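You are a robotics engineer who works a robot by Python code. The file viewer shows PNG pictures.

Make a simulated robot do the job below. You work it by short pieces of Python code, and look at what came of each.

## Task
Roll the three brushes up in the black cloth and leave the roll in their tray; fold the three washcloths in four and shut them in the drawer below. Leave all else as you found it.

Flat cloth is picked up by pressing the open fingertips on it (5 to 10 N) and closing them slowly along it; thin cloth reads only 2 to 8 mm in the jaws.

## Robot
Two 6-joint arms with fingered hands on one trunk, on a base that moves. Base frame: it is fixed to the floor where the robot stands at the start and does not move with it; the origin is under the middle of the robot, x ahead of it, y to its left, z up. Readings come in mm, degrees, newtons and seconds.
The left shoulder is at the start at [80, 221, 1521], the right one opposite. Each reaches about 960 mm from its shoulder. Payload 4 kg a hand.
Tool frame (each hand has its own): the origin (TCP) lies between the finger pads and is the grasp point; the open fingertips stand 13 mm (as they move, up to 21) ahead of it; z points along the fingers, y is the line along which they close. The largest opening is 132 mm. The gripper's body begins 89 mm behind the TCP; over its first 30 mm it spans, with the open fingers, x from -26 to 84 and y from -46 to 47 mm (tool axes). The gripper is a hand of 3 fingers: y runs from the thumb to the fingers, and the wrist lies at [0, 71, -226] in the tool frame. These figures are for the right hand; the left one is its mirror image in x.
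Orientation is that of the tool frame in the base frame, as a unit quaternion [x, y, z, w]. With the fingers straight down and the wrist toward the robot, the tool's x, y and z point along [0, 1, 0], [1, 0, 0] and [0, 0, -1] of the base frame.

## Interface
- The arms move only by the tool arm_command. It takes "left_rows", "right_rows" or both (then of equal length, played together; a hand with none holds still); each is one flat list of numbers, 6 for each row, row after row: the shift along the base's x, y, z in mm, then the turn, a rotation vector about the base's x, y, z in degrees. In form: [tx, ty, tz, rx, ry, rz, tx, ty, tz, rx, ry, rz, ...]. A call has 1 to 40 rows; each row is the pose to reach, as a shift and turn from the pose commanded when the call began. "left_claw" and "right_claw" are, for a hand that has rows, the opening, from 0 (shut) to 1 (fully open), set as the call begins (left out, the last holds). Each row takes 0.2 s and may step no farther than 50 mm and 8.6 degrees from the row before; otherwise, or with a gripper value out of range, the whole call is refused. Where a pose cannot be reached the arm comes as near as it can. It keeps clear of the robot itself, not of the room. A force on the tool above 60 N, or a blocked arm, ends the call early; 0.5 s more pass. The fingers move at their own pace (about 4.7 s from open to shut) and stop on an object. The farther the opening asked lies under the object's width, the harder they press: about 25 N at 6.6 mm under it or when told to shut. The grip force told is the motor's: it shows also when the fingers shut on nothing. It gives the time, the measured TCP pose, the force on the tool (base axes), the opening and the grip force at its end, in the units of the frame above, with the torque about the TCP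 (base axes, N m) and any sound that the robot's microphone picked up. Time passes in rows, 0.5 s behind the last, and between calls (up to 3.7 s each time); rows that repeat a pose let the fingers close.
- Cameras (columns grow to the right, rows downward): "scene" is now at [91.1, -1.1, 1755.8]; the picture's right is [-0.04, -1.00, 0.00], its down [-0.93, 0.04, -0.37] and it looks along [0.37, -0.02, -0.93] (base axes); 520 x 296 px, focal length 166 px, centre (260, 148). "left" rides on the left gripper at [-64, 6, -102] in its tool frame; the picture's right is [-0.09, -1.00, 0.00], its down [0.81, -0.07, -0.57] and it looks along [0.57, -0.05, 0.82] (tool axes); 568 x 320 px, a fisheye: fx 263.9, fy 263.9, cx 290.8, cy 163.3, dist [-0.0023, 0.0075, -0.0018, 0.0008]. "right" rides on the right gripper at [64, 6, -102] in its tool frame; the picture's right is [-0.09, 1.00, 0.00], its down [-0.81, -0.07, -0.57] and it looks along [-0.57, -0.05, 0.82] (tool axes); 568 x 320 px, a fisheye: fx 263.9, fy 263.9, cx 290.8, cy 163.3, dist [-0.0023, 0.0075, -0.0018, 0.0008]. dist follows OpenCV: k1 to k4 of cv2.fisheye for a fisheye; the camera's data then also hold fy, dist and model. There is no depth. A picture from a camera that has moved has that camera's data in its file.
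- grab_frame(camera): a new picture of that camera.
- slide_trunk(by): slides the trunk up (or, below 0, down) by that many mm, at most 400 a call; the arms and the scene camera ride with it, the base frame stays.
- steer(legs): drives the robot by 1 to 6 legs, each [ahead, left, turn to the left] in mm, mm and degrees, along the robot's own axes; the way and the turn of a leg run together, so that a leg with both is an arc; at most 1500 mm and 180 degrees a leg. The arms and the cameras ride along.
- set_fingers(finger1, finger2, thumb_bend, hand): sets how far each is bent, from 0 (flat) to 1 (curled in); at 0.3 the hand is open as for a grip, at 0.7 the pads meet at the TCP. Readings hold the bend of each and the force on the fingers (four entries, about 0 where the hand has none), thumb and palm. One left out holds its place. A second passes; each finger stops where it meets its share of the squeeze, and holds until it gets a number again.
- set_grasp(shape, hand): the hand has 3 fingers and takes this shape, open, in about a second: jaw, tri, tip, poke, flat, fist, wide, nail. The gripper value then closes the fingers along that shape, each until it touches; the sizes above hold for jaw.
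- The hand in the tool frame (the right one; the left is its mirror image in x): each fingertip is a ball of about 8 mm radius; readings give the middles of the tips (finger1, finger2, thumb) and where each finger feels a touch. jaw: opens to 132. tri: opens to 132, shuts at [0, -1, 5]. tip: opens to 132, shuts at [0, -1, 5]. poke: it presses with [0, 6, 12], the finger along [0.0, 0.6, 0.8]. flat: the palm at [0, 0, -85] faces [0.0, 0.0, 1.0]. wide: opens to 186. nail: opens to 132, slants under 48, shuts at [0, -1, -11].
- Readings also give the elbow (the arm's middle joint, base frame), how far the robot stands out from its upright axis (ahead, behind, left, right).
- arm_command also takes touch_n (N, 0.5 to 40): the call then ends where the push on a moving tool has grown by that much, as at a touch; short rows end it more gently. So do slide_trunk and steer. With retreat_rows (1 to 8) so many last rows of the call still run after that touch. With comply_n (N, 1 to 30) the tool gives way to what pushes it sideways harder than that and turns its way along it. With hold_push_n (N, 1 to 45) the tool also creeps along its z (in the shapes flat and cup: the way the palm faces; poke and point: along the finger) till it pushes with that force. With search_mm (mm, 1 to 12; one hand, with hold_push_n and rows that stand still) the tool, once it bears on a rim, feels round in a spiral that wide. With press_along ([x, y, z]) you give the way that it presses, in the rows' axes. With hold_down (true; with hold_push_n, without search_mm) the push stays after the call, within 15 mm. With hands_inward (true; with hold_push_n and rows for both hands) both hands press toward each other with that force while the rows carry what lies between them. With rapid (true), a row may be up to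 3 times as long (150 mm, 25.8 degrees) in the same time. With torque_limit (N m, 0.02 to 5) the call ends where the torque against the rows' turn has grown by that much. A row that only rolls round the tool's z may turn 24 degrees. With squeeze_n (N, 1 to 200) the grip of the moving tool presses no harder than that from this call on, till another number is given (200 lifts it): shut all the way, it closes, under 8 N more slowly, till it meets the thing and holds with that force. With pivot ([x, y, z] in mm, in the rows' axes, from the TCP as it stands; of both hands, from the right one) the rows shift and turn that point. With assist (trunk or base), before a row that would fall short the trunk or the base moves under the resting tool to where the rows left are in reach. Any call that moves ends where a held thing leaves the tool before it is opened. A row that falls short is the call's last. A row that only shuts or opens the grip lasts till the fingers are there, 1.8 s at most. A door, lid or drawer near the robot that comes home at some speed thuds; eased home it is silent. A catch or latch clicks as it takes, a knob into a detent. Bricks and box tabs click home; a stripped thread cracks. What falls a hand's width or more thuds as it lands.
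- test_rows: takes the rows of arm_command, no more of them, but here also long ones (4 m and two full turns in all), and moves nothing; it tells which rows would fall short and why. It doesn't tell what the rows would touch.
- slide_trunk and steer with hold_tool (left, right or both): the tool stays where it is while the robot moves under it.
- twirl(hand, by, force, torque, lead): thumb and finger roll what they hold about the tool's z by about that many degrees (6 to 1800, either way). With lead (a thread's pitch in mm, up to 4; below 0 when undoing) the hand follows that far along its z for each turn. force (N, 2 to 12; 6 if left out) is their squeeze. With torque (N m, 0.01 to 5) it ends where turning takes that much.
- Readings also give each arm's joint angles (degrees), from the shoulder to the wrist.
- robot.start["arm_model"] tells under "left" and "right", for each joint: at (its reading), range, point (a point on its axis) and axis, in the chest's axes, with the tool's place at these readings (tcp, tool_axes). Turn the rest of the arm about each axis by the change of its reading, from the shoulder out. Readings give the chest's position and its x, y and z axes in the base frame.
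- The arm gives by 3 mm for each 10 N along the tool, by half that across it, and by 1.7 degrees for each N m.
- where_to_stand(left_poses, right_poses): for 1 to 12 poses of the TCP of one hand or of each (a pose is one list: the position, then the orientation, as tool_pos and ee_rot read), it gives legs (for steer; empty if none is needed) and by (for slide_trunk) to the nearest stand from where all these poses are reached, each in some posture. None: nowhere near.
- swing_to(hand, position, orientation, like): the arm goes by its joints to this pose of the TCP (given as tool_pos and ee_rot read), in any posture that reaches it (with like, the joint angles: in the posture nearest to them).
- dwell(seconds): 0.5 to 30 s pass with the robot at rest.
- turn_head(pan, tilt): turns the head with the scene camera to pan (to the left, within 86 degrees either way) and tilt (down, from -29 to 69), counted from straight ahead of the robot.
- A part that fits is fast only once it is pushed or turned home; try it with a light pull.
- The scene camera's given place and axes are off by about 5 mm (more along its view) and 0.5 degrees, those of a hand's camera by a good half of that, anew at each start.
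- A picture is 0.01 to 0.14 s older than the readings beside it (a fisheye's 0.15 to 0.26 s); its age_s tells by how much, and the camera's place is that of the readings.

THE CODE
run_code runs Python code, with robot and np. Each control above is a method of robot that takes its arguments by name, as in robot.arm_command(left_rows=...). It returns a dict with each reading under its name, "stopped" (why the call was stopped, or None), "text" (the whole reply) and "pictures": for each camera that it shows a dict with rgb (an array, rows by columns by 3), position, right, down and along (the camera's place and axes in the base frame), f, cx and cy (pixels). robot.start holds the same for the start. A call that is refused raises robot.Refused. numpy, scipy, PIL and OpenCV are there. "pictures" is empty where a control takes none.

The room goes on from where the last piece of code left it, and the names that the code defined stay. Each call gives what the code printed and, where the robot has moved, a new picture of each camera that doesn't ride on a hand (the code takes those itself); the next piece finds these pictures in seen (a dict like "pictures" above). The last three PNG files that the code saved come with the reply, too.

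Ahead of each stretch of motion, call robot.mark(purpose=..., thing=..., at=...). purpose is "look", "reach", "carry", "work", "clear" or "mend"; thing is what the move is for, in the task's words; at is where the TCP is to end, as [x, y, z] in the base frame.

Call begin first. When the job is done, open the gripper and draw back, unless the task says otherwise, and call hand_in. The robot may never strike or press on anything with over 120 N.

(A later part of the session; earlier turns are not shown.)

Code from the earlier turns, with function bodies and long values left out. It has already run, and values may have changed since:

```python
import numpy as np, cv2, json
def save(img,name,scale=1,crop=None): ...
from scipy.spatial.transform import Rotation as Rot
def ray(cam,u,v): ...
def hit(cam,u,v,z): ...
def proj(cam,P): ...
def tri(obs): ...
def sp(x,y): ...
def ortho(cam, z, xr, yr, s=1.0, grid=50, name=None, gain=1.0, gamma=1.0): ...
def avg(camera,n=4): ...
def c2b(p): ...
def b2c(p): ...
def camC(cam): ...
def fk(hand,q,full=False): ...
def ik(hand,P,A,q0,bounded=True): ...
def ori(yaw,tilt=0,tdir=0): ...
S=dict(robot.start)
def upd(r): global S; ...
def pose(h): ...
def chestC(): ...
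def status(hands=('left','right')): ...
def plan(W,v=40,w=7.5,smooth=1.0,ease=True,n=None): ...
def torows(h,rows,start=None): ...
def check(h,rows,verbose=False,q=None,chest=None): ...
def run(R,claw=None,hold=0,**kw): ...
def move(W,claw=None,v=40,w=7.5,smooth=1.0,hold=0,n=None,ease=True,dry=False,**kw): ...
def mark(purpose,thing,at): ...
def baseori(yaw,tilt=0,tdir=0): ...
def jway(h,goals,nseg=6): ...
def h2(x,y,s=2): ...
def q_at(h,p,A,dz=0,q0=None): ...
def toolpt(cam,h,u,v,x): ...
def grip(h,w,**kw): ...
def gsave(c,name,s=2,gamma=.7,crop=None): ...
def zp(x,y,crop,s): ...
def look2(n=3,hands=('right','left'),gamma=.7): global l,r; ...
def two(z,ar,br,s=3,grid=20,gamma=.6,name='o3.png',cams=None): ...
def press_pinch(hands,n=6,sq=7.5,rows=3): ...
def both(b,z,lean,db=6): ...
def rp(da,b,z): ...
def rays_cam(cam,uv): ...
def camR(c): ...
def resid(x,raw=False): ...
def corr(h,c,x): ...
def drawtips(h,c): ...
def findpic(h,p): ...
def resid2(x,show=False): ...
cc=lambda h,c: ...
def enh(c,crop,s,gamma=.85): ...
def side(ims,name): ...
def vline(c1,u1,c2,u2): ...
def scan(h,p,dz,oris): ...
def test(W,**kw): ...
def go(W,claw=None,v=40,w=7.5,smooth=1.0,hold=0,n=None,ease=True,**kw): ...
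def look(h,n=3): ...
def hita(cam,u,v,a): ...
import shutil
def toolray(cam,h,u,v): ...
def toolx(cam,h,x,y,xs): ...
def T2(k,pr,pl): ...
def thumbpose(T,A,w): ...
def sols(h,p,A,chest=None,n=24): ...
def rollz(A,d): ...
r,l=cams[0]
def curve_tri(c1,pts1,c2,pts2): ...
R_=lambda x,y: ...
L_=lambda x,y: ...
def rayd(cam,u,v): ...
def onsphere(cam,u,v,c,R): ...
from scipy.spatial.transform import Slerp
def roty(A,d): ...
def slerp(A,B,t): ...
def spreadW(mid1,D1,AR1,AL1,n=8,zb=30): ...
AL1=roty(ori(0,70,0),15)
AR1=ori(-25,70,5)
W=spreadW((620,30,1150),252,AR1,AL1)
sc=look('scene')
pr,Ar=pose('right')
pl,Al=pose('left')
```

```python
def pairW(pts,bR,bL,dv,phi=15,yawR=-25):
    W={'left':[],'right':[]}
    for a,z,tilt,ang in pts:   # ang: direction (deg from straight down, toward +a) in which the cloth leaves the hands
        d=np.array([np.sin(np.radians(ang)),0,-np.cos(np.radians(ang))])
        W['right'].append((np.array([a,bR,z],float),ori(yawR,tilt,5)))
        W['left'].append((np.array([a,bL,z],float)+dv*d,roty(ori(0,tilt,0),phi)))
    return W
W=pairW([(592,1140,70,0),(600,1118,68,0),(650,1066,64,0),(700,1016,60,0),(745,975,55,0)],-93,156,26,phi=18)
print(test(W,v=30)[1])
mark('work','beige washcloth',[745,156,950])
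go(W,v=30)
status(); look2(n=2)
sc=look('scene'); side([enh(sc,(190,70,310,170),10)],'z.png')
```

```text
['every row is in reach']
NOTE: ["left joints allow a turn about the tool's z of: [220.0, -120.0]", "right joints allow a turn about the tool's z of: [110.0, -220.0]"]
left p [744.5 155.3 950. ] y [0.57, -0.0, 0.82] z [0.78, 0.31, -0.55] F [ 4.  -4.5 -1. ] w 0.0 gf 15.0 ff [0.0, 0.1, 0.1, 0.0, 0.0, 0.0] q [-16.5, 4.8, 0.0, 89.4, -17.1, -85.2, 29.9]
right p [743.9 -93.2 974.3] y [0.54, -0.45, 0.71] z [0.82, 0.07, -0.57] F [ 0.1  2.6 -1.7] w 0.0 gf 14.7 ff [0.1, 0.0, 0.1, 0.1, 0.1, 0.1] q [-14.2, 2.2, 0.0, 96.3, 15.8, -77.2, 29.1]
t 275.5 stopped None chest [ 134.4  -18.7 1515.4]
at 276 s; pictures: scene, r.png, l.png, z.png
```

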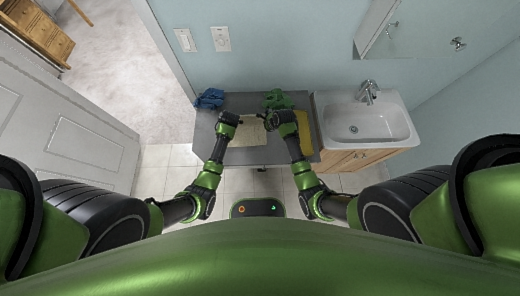

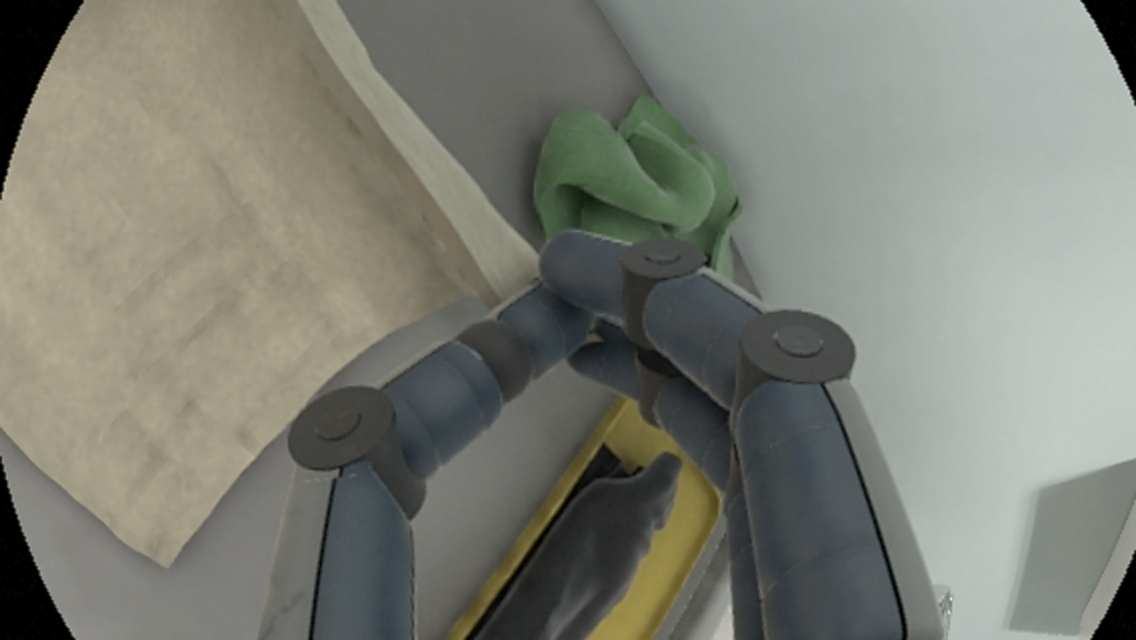

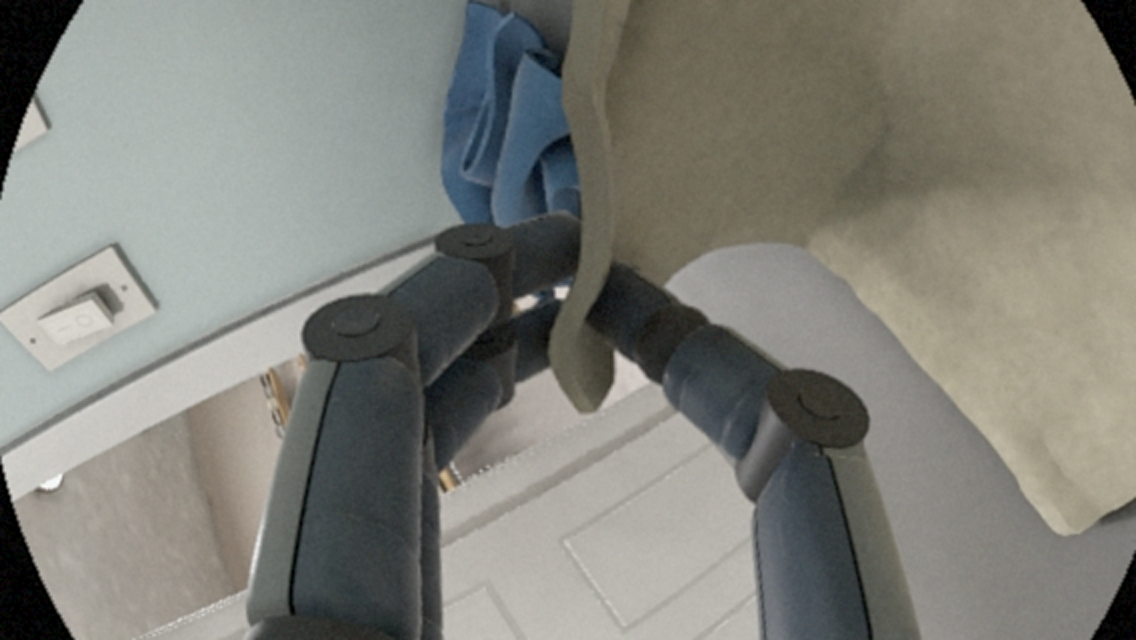

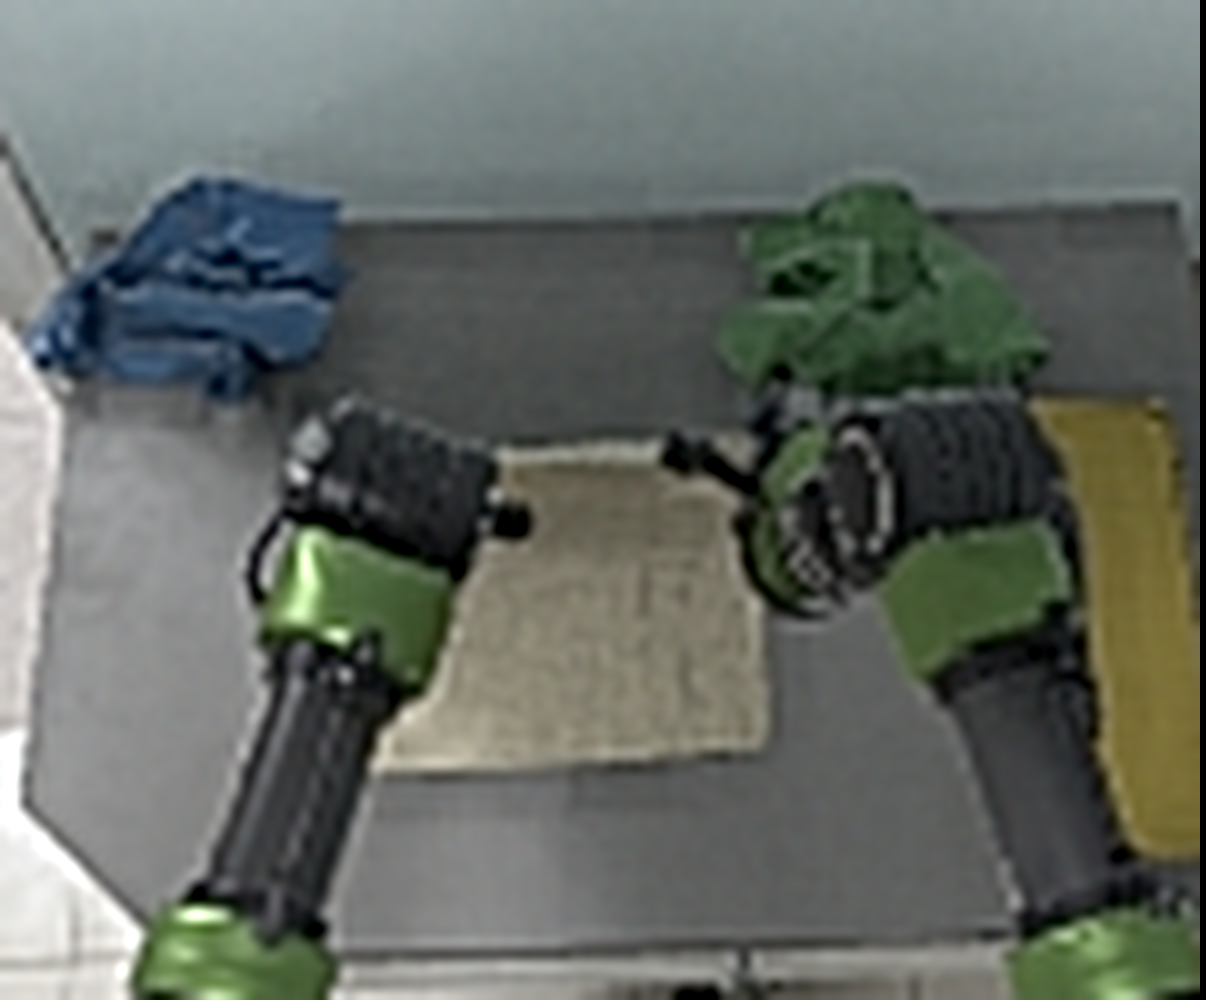

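```python
print('R corner',hit(r,*h2(167,567),844),hit(r,*h2(290,425),844),hit(r,*h2(20,445),844))
print('L corner',hit(l,*h2(1066,533),845),hit(l,*h2(900,345),845),hit(l,*h2(810,245),848),hit(l,*h2(1130,505),845))
print(hit(sc,*zp(765,748,(190,70),10),844),hit(sc,*zp(385,772,(190,70),10),844))
```

```text
R corner [609.6 -90.1 844. ] [690.  -91.6 844. ] [603.2 -16.2 844. ]
L corner [598.8 183.9 845. ] [695.2 187.5 845. ] [744.9 181.3 848. ] [596.8 155.1 845. ]
[611.2 -89.  844. ] [603.8 135.8 844. ]
at 276 s; pictures: none, as the robot has not moved
```

```python
W={'left':[],'right':[]}
for (aR,zR,aL,zL,tilt) in [(705,965,712,942,53),(660,930,672,914,50),(625,895,641,886,47),(608,872,624,869,45)]:
    W['right'].append((np.array([aR,-87,zR],float),ori(-20,tilt,3)))
    W['left'].append((np.array([aL,162,zL],float),roty(ori(0,tilt,0),18)))
mark('work','beige washcloth',[624,162,869])
go(W,v=25)
status(); look2(n=2)
sc=look('scene'); side([enh(sc,(190,70,310,170),10)],'z.png')
```

```text
NOTE: ["left joints allow a turn about the tool's z of: [220.0, -120.0]", "right joints allow a turn about the tool's z of: [100.0, -230.0]"]
left p [625.2 162.2 868.9] y [0.7, -0.0, 0.71] z [0.68, 0.31, -0.67] F [ 3.1 -6.5 -1. ] w 0.0 gf 15.1 ff [0.0, 0.0, 0.1, 0.1, 0.0, 0.1] q [-19.8, -7.0, 0.0, 91.9, -14.5, -86.2, 33.0]
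right p [609.2 -86.  872.3] y [0.67, -0.36, 0.65] z [0.7, 0.04, -0.71] F [ 1.   4.6 -0.8] w 0.0 gf 15.3 ff [0.1, 0.0, 0.0, 0.1, 0.0, 0.0] q [-22.8, -10.4, 0.0, 96.5, 11.7, -74.5, 35.0]
t 278.0 stopped None chest [ 133.6  -18.8 1515.4]
at 278 s; pictures: scene, r.png, l.png, z.png
```

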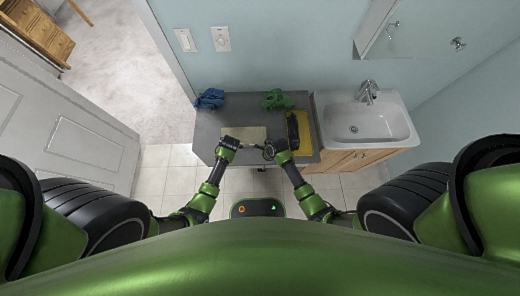

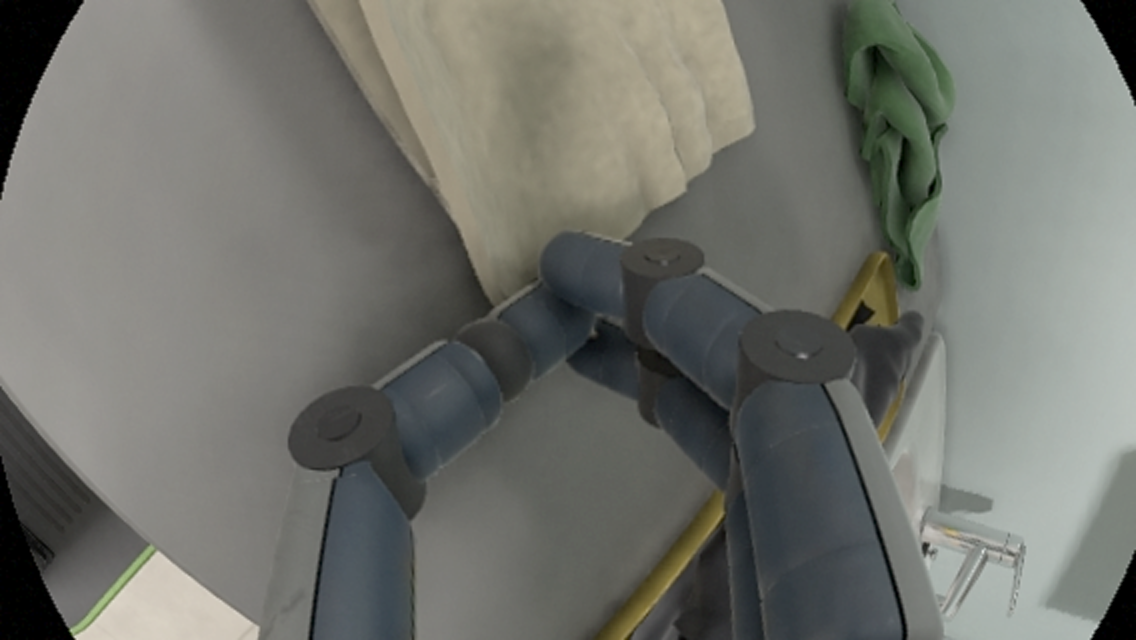

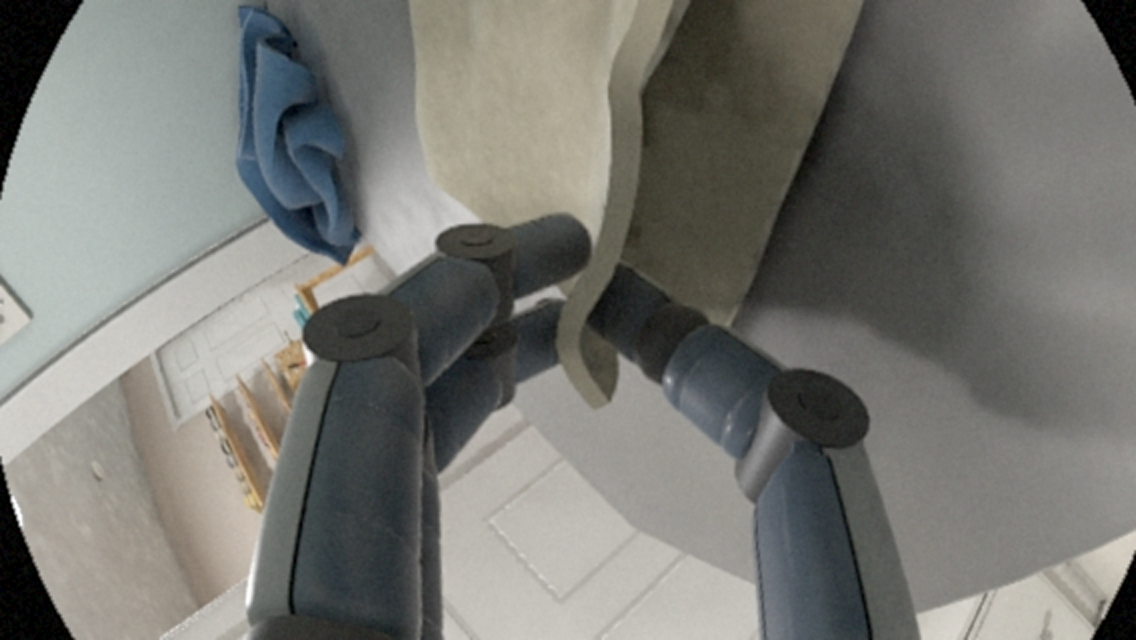

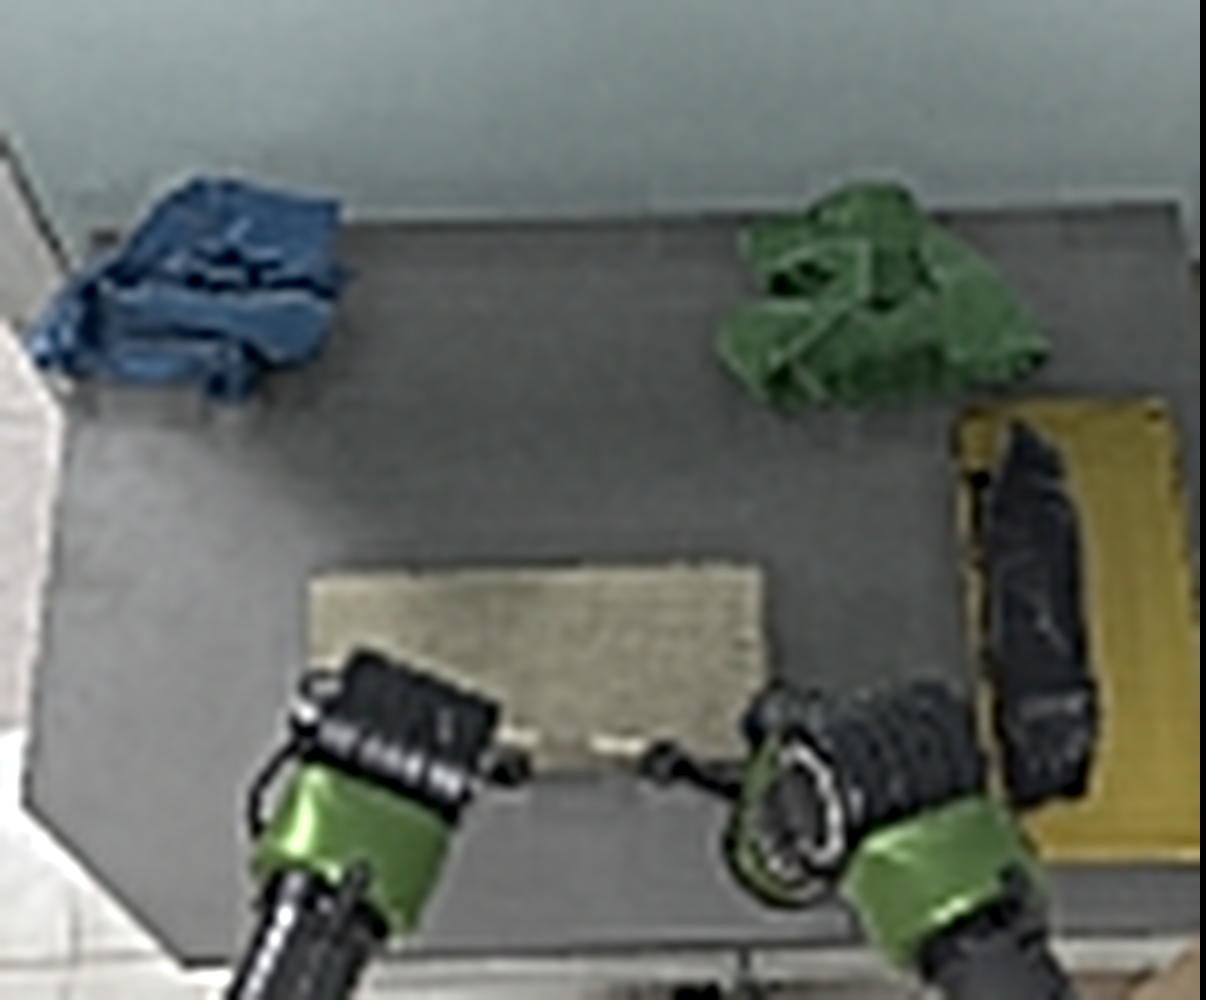

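```python
pr,Ar=pose('right'); pl,Al=pose('left')
mark('clear','beige washcloth',[570,200,930])
# ease the tension, open, slide out
run({'right':[(pr+[0,2,-1],Ar)]*4,'left':[(pl+[0,-2,1],Al)]*4},claw={'right':20,'left':20})
look2(n=1)
shutil.copy('r.png','r0.png')
W={'right':[(pr+[-22,-16,2],Ar),(pr+[-45,-28,25],Ar),(pr+[-65,-30,70],Ar)],'left':[(pl+[-25,24,3],Al),(pl+[-48,40,25],Al),(pl+[-70,42,75],Al)]}
go(W,v=22)
status(); look2(n=2)
print(S['stands out'],S['trunk travel left (down, up)'],S['robot x, y, heading'])
```

```text
NOTE: ['left_mean force: [3.16, -1.29, 0.05]', 'right_mean force: [-0.04, 0.83, -1.05]', "left joints allow a turn about the tool's z of: [220.0, -120.0]", "right joints allow a turn about the tool's z of: [100.0, -230.0]"]
NOTE: ["left joints allow a turn about the tool's z of: [210.0, -130.0]", "right joints allow a turn about the tool's z of: [110.0, -230.0]"]
left p [555.  204.2 943.3] y [0.71, -0.0, 0.71] z [0.68, 0.31, -0.67] F [ 3.4 -1.6 -1.2] w 19.7 gf 0.1 ff [0.0, 0.0, 0.0, 0.0, 0.0, 0.0] q [-15.9, -20.3, 0.0, 115.6, -14.5, -95.3, 26.6]
right p [ 544.6 -116.   942.5] y [0.67, -0.36, 0.65] z [0.7, 0.03, -0.71] F [-0.1  0.1 -1.9] w 20.6 gf 0.0 ff [0.1, 0.0, 0.1, 0.0, 0.0, 0.0] q [-22.2, -22.0, 0.0, 117.5, 11.3, -84.2, 36.4]
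t 282.5 stopped None chest [ 132.5  -18.7 1515.4]
[460.0, 290.0, 310.0, 330.0] [-768.0, 72.0] [129.6, 24.9, 18.7]
at 283 s; pictures: scene, r0.png, r.png, l.png
```

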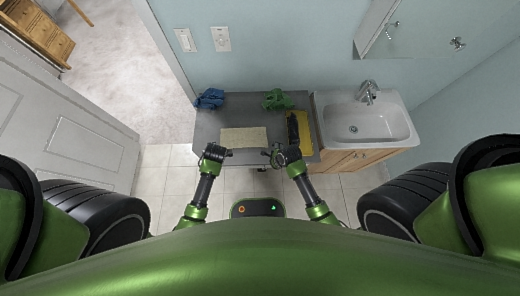

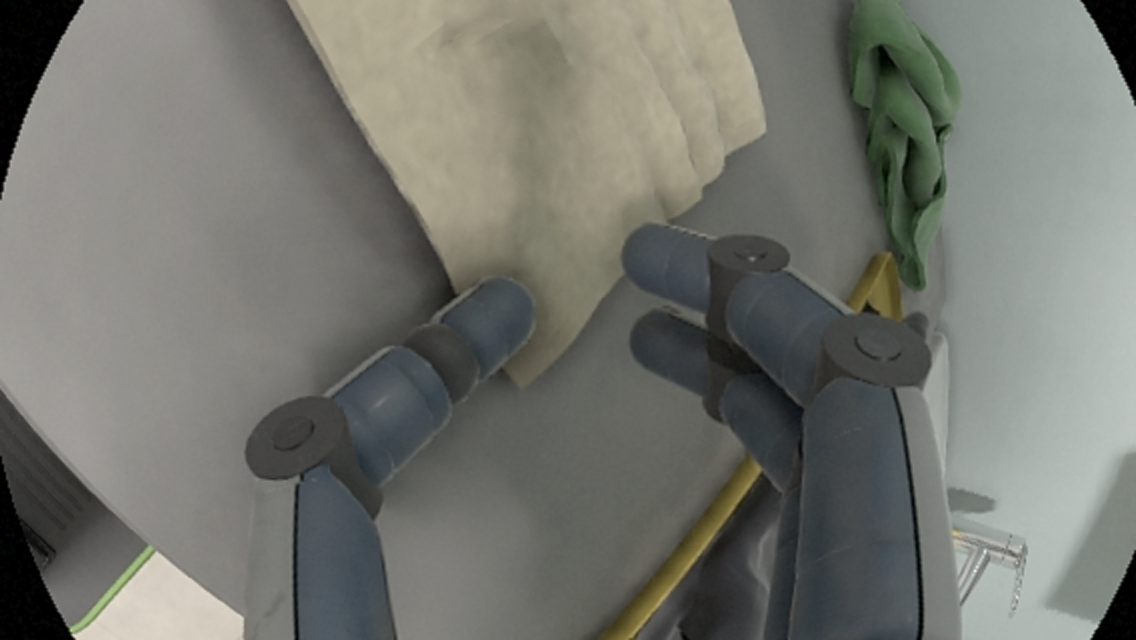

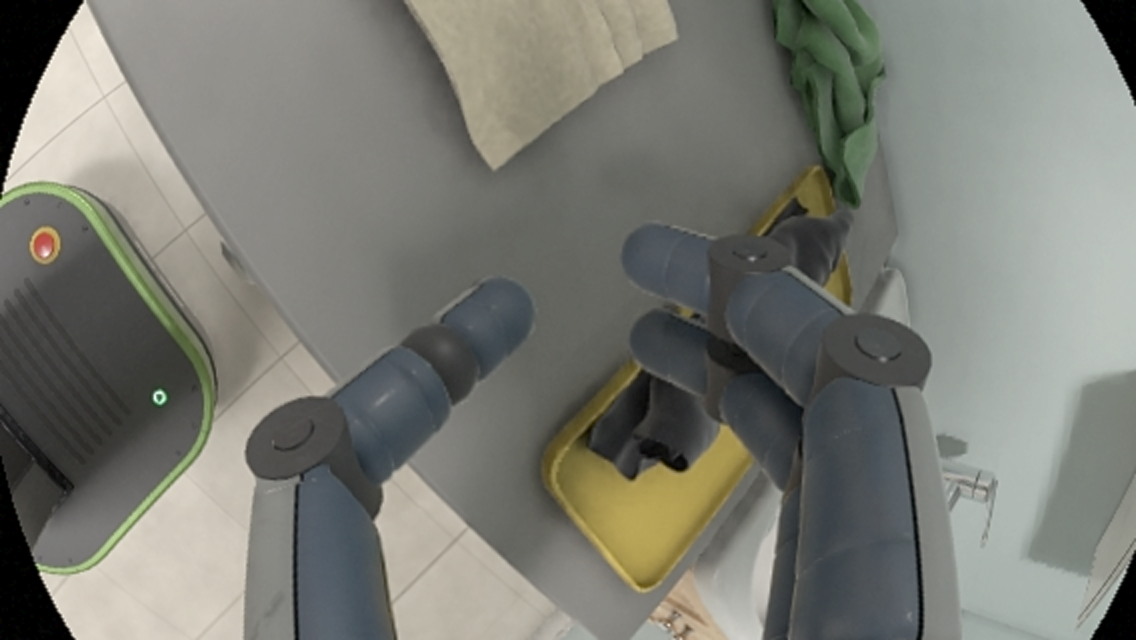

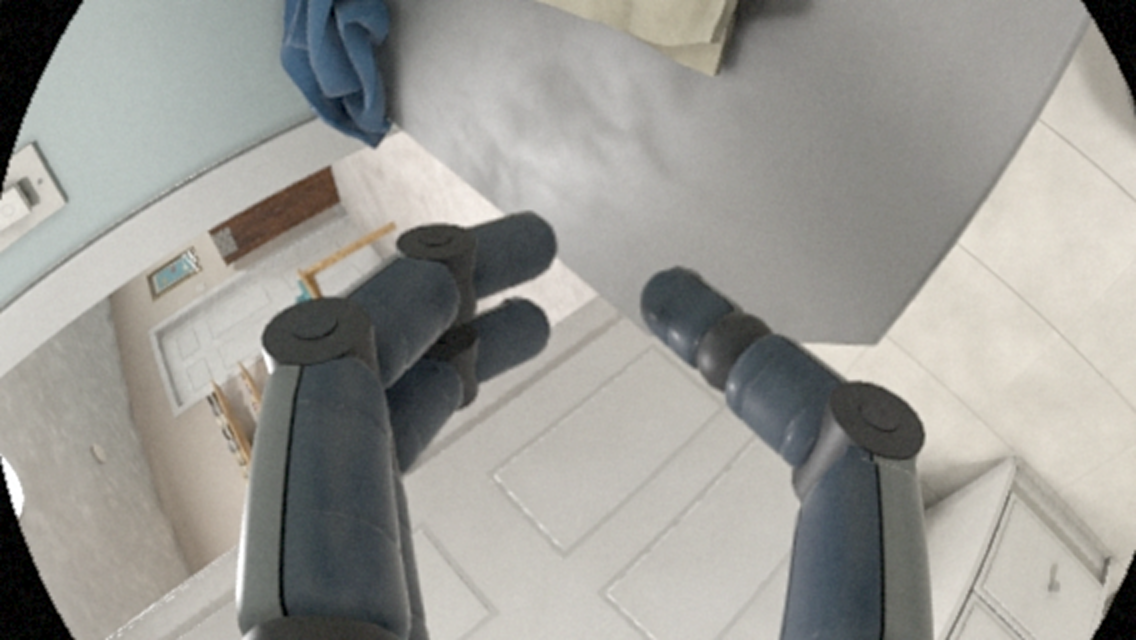

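```python
sc=look('scene',6)
side([enh(sc,(190,115,330,185),8,0.7)],'z.png')
side([enh(r,(80,80,180,190),8,0.7),enh(sc,(245,155,280,180),20,0.6)],'z2.png')
print(sc['position'],r['position'])
```

```text
[ 223.9  -30.  1750.1] [ 494.7  -60.3 1036.1]
at 283 s; pictures: z.png, z2.png
```

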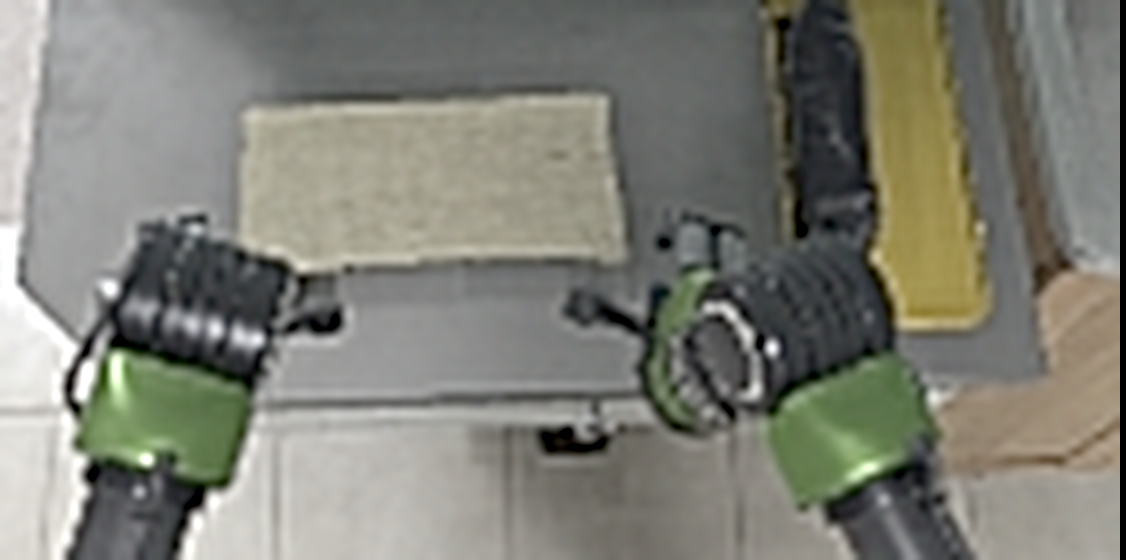

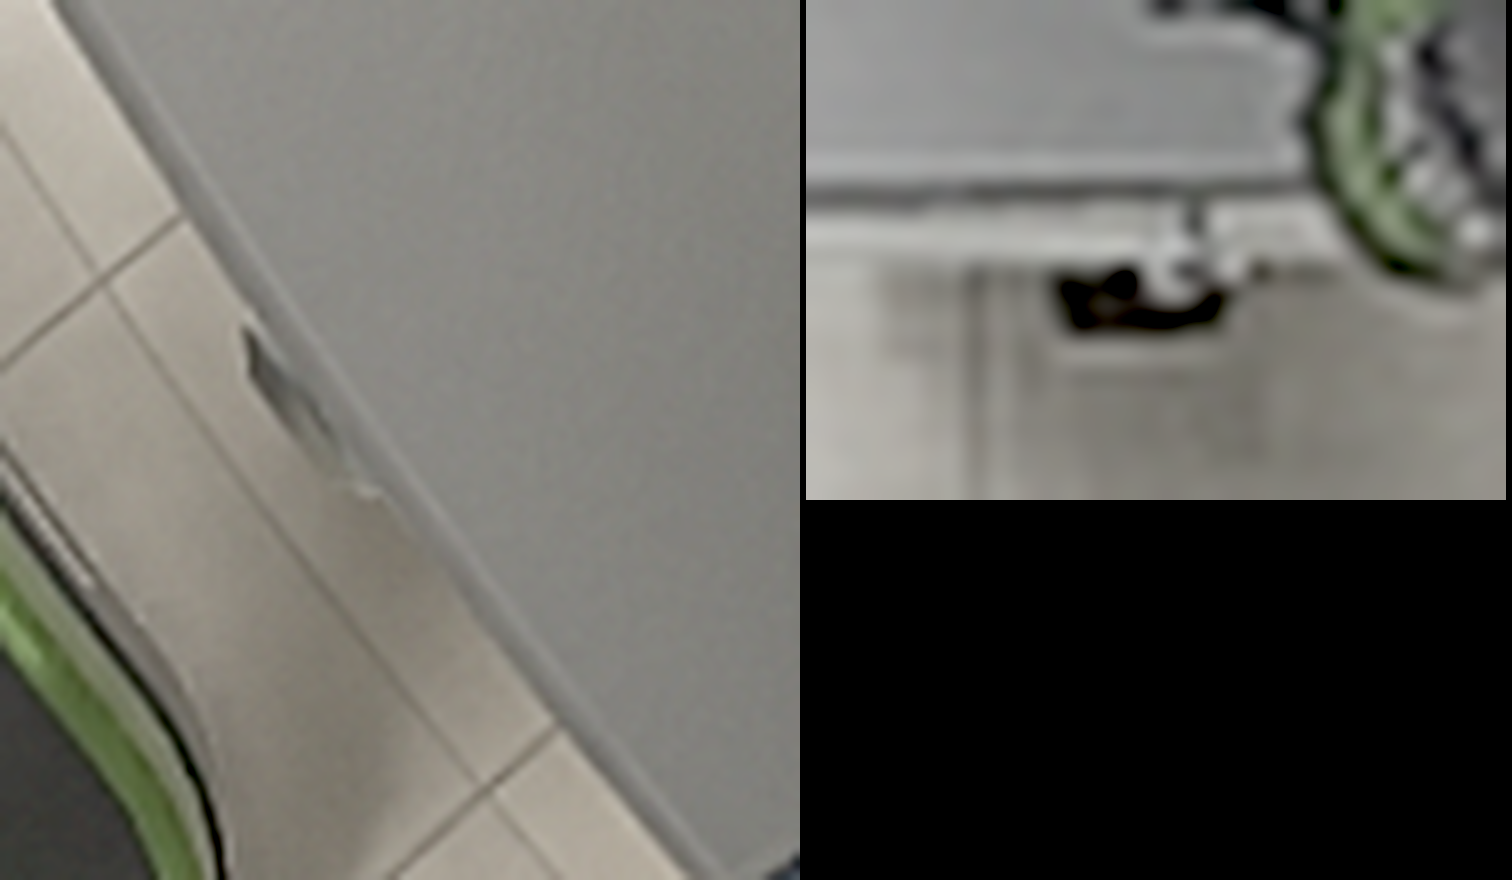

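```python
print(hita(sc,*zp(1190-806,255,(245,155),20),497), hit(r,*zp(245,345,(80,80),8),780),hit(r,*zp(375,495,(80,80),8),780))
for tilt in (35,45,55,65):
  for yaw in (-90,):
    A=ori(yaw,tilt,0)
    W={'right':[(np.array([450,-90,900.]),slerp(pose('right')[1],A,.6)),(np.array([420,-60,820.]),A),(np.array([500,-60,780.]),A),(np.array([250,-60,780.]),A)]}
    print(tilt,yaw,check('right',plan(W)['right']),str(test(W)[1])[:250])
```

```text
[497.  -72.7 748.4] [492.7 -57.8 780. ] [494.7 -81.1 780. ]
35 -90 (70.3, array([-84.9, -35.5,   0. ,  97.6, -17.5, -19.3, 172. ])) ['right hand would fall short: row 15, 16, 17, 18, 19 (row 15: joint 6 at its end (1 is at the shoulder); short by 6.0 mm and 0.0 degrees; no clear posture reaches the last pose from here; it does with the base 0.0 mm ahead and 100.0 to the left; it 
45 -90 (62.0, array([-107. ,  -28.8,    0. ,   90.4,  123.6,   42.4,   38.9])) ["right hand would fall short: row 12, 14, 17, 18, 19 (row 12: the arm can't take that pose from this posture; short by 17.0 mm and 0.0 degrees; no clear posture reaches the last pose from here; it does with the base 0.0 mm ahead and 100.0 to the lef
55 -90 (84.7, array([-107. ,  -26.7,    0. ,   86.6,  117.9,   44.7,   39.4])) ['right hand would fall short: row 9, 10, 11, 12, 13, 14, 15, 16, 17, 18, 19 (row 9: joint 6 at its end (1 is at the shoulder); short by 14.0 mm and 4.0 degrees; no clear posture reaches the last pose from here; it does with the base 0.0 mm ahead and
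65 -90 (106.3, array([-107. ,  -24.2,    0. ,   81.4,  110.5,   47.3,   41.2])) ["right hand would fall short: row 8, 9, 10, 11, 12, 13, 14, 15, 16, 17, 18, 19, 20 (row 8: the arm can't take that pose from this posture; short by 8.0 mm and 3.0 degrees; no clear posture reaches the last pose from here; it does with the base 0.0 m
at 283 s; pictures: scene
```

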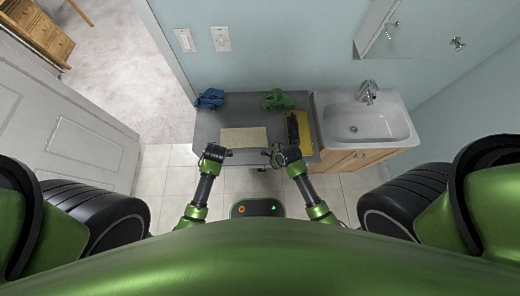

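```python
for tilt in (45,55,65,75):
  for yaw,td in ((0,0),(-20,0),(15,15)):
    A=ori(yaw,tilt,td)
    W={'right':[(np.array([460,-100,915.]),slerp(pose('right')[1],A,.6)),(np.array([420,-69,820.]),A),(np.array([500,-69,770.]),A),(np.array([260,-69,770.]),A)]}
    print(tilt,yaw,check('right',plan(W)['right']),str(test(W)[1])[:200])
```

```text
45 0 (5.1, array([-107. ,  -23.5,    0. ,   89.2,   -4. ,  -67.3,  108.8])) ['right hand would fall short: row 15 (row 15: joint 1 at its end (1 is at the shoulder); short by 11.0 mm and 0.0 degrees; no clear posture reaches the last pose from here; it does with the base -71.
45 -20 (12.0, array([-107. ,  -26.4,    0. ,   90.9,   -9.2,  -54.6,  127. ])) ['right hand would fall short: row 15 (row 15: joint 1 at its end (1 is at the shoulder); short by 21.0 mm and 0.0 degrees; no clear posture reaches the last pose from here; it does with the base -71.
45 15 (8.4, array([-107. ,  -27.4,    0. ,   91.7,   -3.5,  -64.6,   93.6])) ['right hand would fall short: row 15 (row 15: joint 1 at its end (1 is at the shoulder); short by 16.0 mm and 0.0 degrees; no clear posture reaches the last pose from here; it does with the base -71.
55 0 (28.8, array([-107. ,  -20.8,    0. ,   85.4,   -9. ,  -69.4,  111.7])) ['right hand would fall short: row 14, 15 (row 14: joint 1 at its end (1 is at the shoulder); short by 27.0 mm and 0.0 degrees; no clear posture reaches the last pose from here; it does with the base 
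55 -20 (35.9, array([-107. ,  -24. ,    0. ,   87.5,  -14.7,  -57.1,  129.3])) ['right hand would fall short: row 14, 15 (row 14: joint 1 at its end (1 is at the shoulder); short by 36.0 mm and 0.0 degrees; no clear posture reaches the last pose from here; it does with the base 
55 15 (33.5, array([-107. ,  -26.3,    0. ,   89.3,   -9. ,  -63.8,   96.3])) ['right hand would fall short: row 14, 15 (row 14: joint 1 at its end (1 is at the shoulder); short by 32.0 mm and 0.0 degrees; no clear posture reaches the last pose from here; it does with the base 
65 0 (51.6, array([-107. ,  -17.6,    0. ,   80.2,  -14.3,  -71.5,  115.2])) ['right hand would fall short: row 13, 14, 15 (row 13: joint 1 at its end (1 is at the shoulder); short by 19.0 mm and 0.0 degrees; no clear posture reaches the last pose from here; it does with the b
65 -20 (59.1, array([-107. ,  -21.2,    0. ,   83. ,  -20.5,  -59.5,  132.3])) ['right hand would fall short: row 13, 14, 15 (row 13: joint 1 at its end (1 is at the shoulder); short by 28.0 mm and 0.0 degrees; no clear posture reaches the last pose from here; it does with the b
65 15 (58.0, array([-107. ,  -25. ,    0. ,   86.1,  -15.1,  -63. ,   99.6])) ['right hand would fall short: row 14, 15, 16 (row 14: joint 1 at its end (1 is at the shoulder); short by 27.0 mm and 0.0 degrees; no clear posture reaches the last pose from here; it does with the b
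75 0 (72.9, array([-107. ,  -13.3,    0. ,   72.7,  -20.3,  -73.5,  119.9])) ['right hand would fall short: row 13, 14, 15, 16 (row 13: joint 1 at its end (1 is at the shoulder); short by 7.0 mm and 0.0 degrees; no clear posture reaches the last pose from here; it does with th
75 -20 (81.1, array([-107. ,  -17.4,    0. ,   76.7,  -27.2,  -62.1,  136.4])) ['right hand would fall short: row 12, 13, 14, 15 (row 12: joint 1 at its end (1 is at the shoulder); short by 13.0 mm and 0.0 degrees; no clear posture reaches the last pose from here; it does with t
75 15 (81.6, array([-107. ,  -23.2,    0. ,   81.8,  -22.2,  -62.1,  103.8])) ['right hand would fall short: row 13, 14, 15, 16 (row 13: joint 1 at its end (1 is at the shoulder); short by 13.0 mm and 0.0 degrees; no clear posture reaches the last pose from here; it does with t
at 283 s; pictures: scene
```

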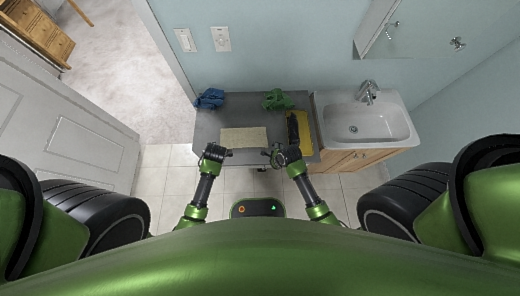

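```python
AK=ori(0,50,0); A90l=ori(90)
pr,Ar=pose('right'); pl,Al=pose('left')
W={'right':[(np.array([470,-100,925.]),slerp(Ar,AK,.5)),(np.array([432,-78,875.]),AK),(np.array([430,-69,815.]),AK)],
   'left':[(np.array([590,160,965.]),slerp(Al,A90l,.33)),(np.array([635,100,965.]),slerp(Al,A90l,.67)),(np.array([668,48,950.]),A90l)]}
print(test(W)[1])
mark('reach','drawer',[500,-69,770])
go(W,claw={'right':50,'left':80},v=35,w=8.3)
status(); look2(n=3)
```

```text
['every row is in reach']
NOTE: ["left joints allow a turn about the tool's z of: [40.0, -60.0]", "right joints allow a turn about the tool's z of: [60.0, -270.0]"]
left p [669.1  47.3 950.2] y [-0.0, 1.0, 0.0] z [-0.0, 0.0, -1.0] F [0.6 0.3 0.4] w 80.3 gf 0.1 ff [0.1, 0.0, 0.0, 0.0, 0.0, 0.1] q [-10.5, 12.9, 0.0, 86.5, 39.2, -90.5, 104.2]
right p [430.2 -68.9 815.1] y [0.64, -0.0, 0.77] z [0.77, 0.01, -0.64] F [-0.1 -0.3 -0.9] w 49.9 gf 0.0 ff [0.0, 0.0, 0.0, 0.0, 0.0, 0.0] q [-62.4, -24.5, 0.0, 96.0, -9.9, -66.5, 66.0]
t 285.6 stopped None chest [ 133.6  -19.1 1515.4]
at 286 s; pictures: scene, r.png, l.png
```

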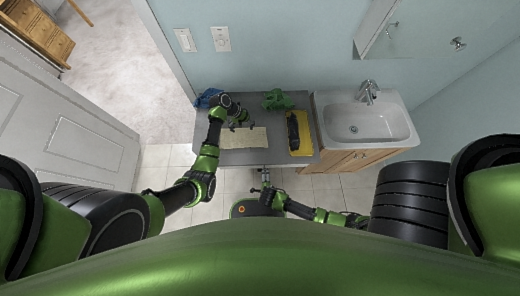

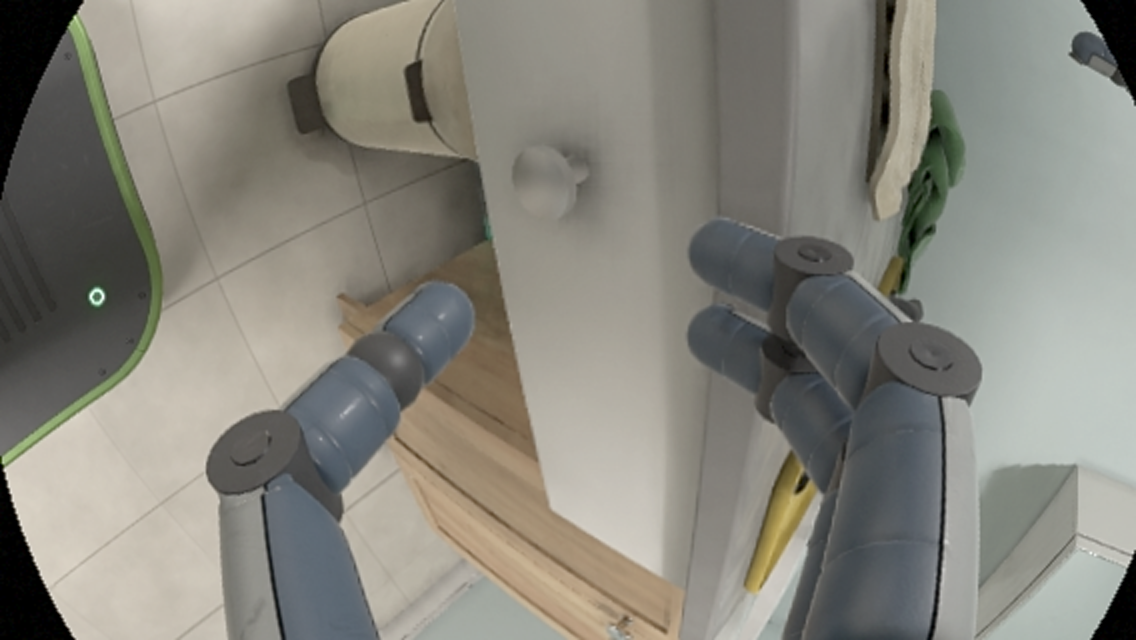

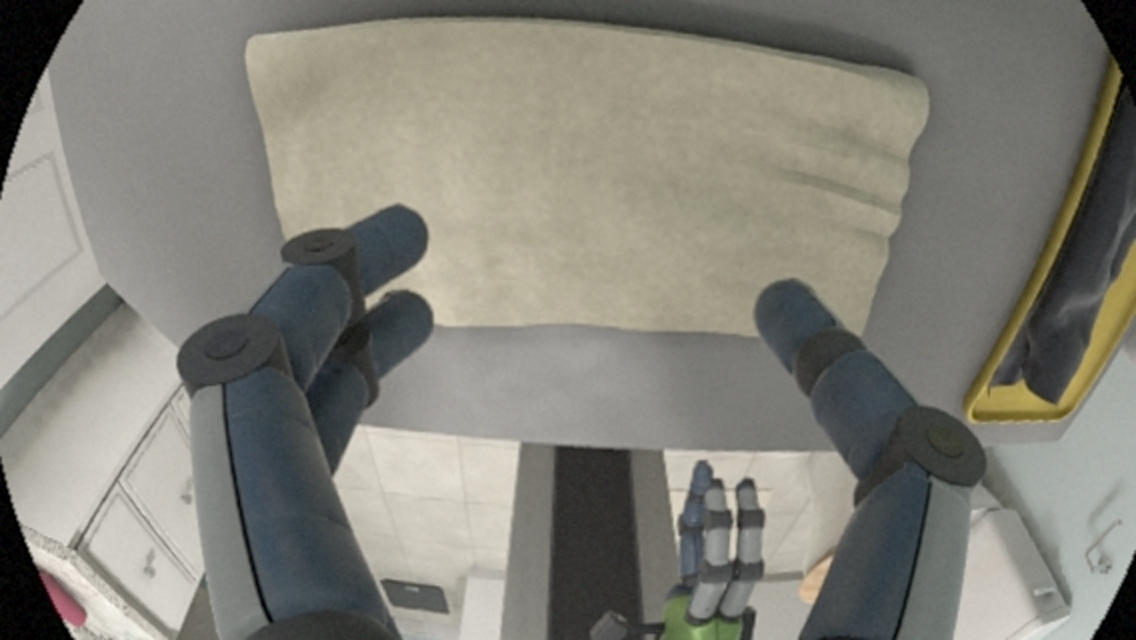

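```python
def hita(cam,u,v,a):
    o,d=ray(cam,u,v); return o+d*(a-o[0])/d[0]
def hitb(cam,u,v,b):
    o,d=ray(cam,u,v); return o+d*(b-o[1])/d[1]
print(r['position'])
side([enh(r,(235,55,315,125),12,0.9)],'z.png')
for a in (485,492,500): print('disc',hita(r,*h2(540,183),a),hita(r,*h2(533,146),a),hita(r,*h2(550,220),a),hita(r,*h2(513,180),a))
for a in (510,520,530): print('stem',hita(r,*h2(580,168),a),'bottom',hita(r,*h2(485,180),a),hita(r,*h2(549,507),a),'top',hita(r,*h2(715,150),a))
print('edge',hita(r,*h2(715,150),497),hita(r,*h2(785,150),497))
ortho(l,850,(560,790),(-130,220),3,grid=20,name='o.png',gamma=0.7)
```

```text
[357.9  -3.5 884.6]
disc [485.  -65.  751.4] [485.  -50.9 750.3] [485.  -79.3 754. ] [485.  -65.7 736.8]
disc [492.  -68.4 744. ] [492.  -53.5 742.9] [492.  -83.5 746.8] [492.  -69.2 728.6]
disc [500.  -72.2 735.6] [500.  -56.5 734.5] [500.  -88.3 738.6] [500.  -73.1 719.3]
stem [510.  -67.2 749.2] bottom [510.  -80.6 687. ] [ 510.  -341.8  682.9] top [510.  -52.  808.6]
stem [520.  -71.3 740.3] bottom [520.  -85.6 674. ] [ 520.  -364.   669.7] top [520.  -55.2 803.6]
stem [530.  -75.5 731.4] bottom [530.  -90.7 661. ] [ 530.  -386.3  656.4] top [530.  -58.4 798.6]
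edge [497.  -47.8 815.1] [497.  -44.1 837.2]
at 286 s; pictures: z.png, o.png
```

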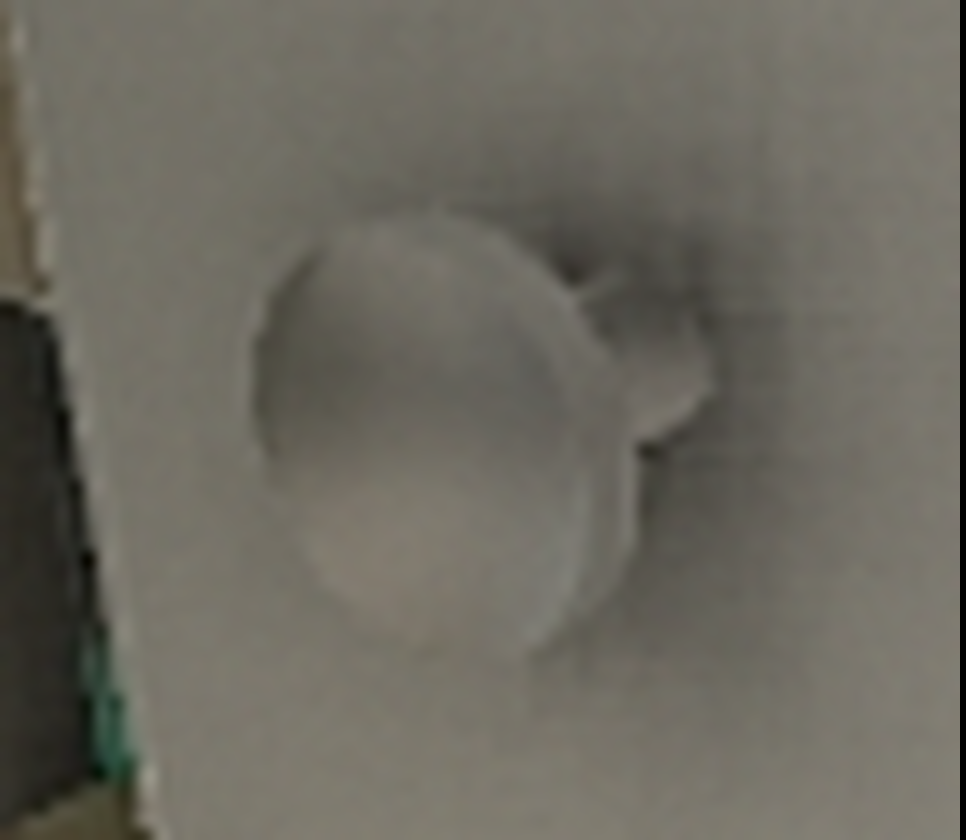

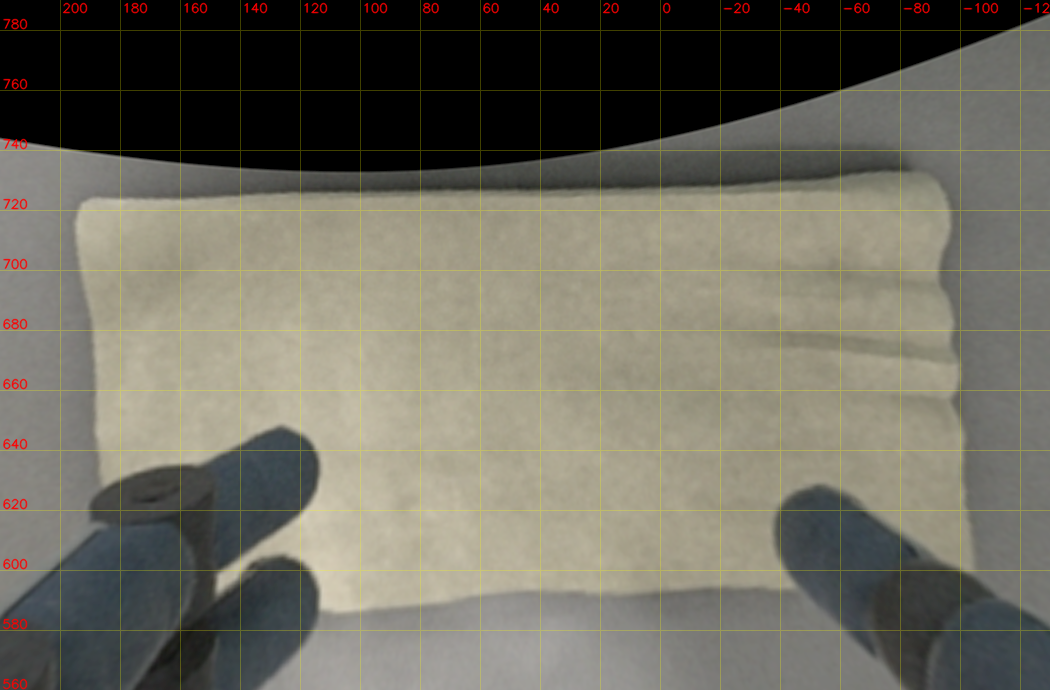

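```python
cp,cA=chestC()
def reach(h,p,A,da=0,dz=0,db=0,q0=None):
    q,e=ik(h,cA.T@(np.array(p,float)-cp-[da,db,dz]),cA.T@A,S[h+'_joint angles'] if q0 is None else q0); return np.round(q),round(e,1)
for da in (0,-70):
    print('da',da)
    print(' pull',reach('right',(250,-69,742),ori(0,58,0),da))
    for b in (-190,-40,110):
        for tilt in (0,45):
            print(' put',b,tilt,reach('left',(385,b,730),ori(90,tilt,-90),da),reach('left',(385,b,900),ori(90,tilt,-90),da))
```

```text
da 0
 pull (array([-107.,  -17.,    0.,   77.,   -9.,  -66.,  113.]), 42.9)
 put -190 0 (array([-62.,   6.,   0.,  56.,  36., -31., 125.]), 0.0) (array([-62.,  -3.,   0.,  97.,  21., -59., 146.]), 0.0)
 put -190 45 (array([-46.,  15.,   0.,  12., 131., -66.,  20.]), 0.3) (array([-46., -16.,   0.,  89., 100., -44.,  71.]), 0.0)
 put -40 0 (array([-45., -13.,   0.,  76.,  43., -42., 107.]), 0.0) (array([-44., -21.,   0., 113.,  31., -65., 128.]), 0.0)
 put -40 45 (array([-10.,  -5.,   0.,  41.,  96., -80.,  36.]), 0.0) (array([-10., -26.,   0.,  96.,  89., -79.,  71.]), 0.0)
 put 110 0 (array([ -7., -22.,   0.,  83.,  45., -64.,  75.]), 0.0) (array([ -7., -32.,   0., 120.,  40., -84.,  94.]), 0.0)
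 put 110 45 (array([  34.,    1.,    0.,   34.,   58., -104.,   29.]), 0.0) (array([  31.,  -23.,    0.,   95.,   73., -115.,   67.]), 15.2)
da -70
 pull (array([-105.,  -18.,    0.,   74.,  -20.,  -62.,  115.]), 0.0)
 put -190 0 (array([-53.,  14.,   0.,  46.,  44., -34., 111.]), 0.0) (array([-53.,   3.,   0.,  90.,  26., -62., 137.]), 0.0)
 put -190 45 (array([-38.,  19.,   0.,  12., 122., -64.,  26.]), 15.3) (array([-37.,  -8.,   0.,  82.,  96., -53.,  74.]), 0.0)
 put -40 0 (array([-35.,  -5.,   0.,  69.,  45., -48.,  99.]), 0.0) (array([-35., -13.,   0., 106.,  34., -71., 120.]), 0.0)
 put -40 45 (array([ -8.,  11.,   0.,  19.,  94., -82.,  30.]), 0.0) (array([ -7., -17.,   0.,  90.,  87., -82.,  74.]), 0.0)
 put 110 0 (array([ -5., -13.,   0.,  76.,  44., -67.,  76.]), 0.0) (array([ -5., -21.,   0., 113.,  40., -88.,  95.]), 0.0)
 put 110 45 (array([ 26.,  16.,   0.,  12.,  65., -96.,  25.]), 5.1) (array([  26.,  -13.,    0.,   87.,   77., -113.,   70.]), 0.0)
at 286 s; pictures: none, as the robot has not moved
```

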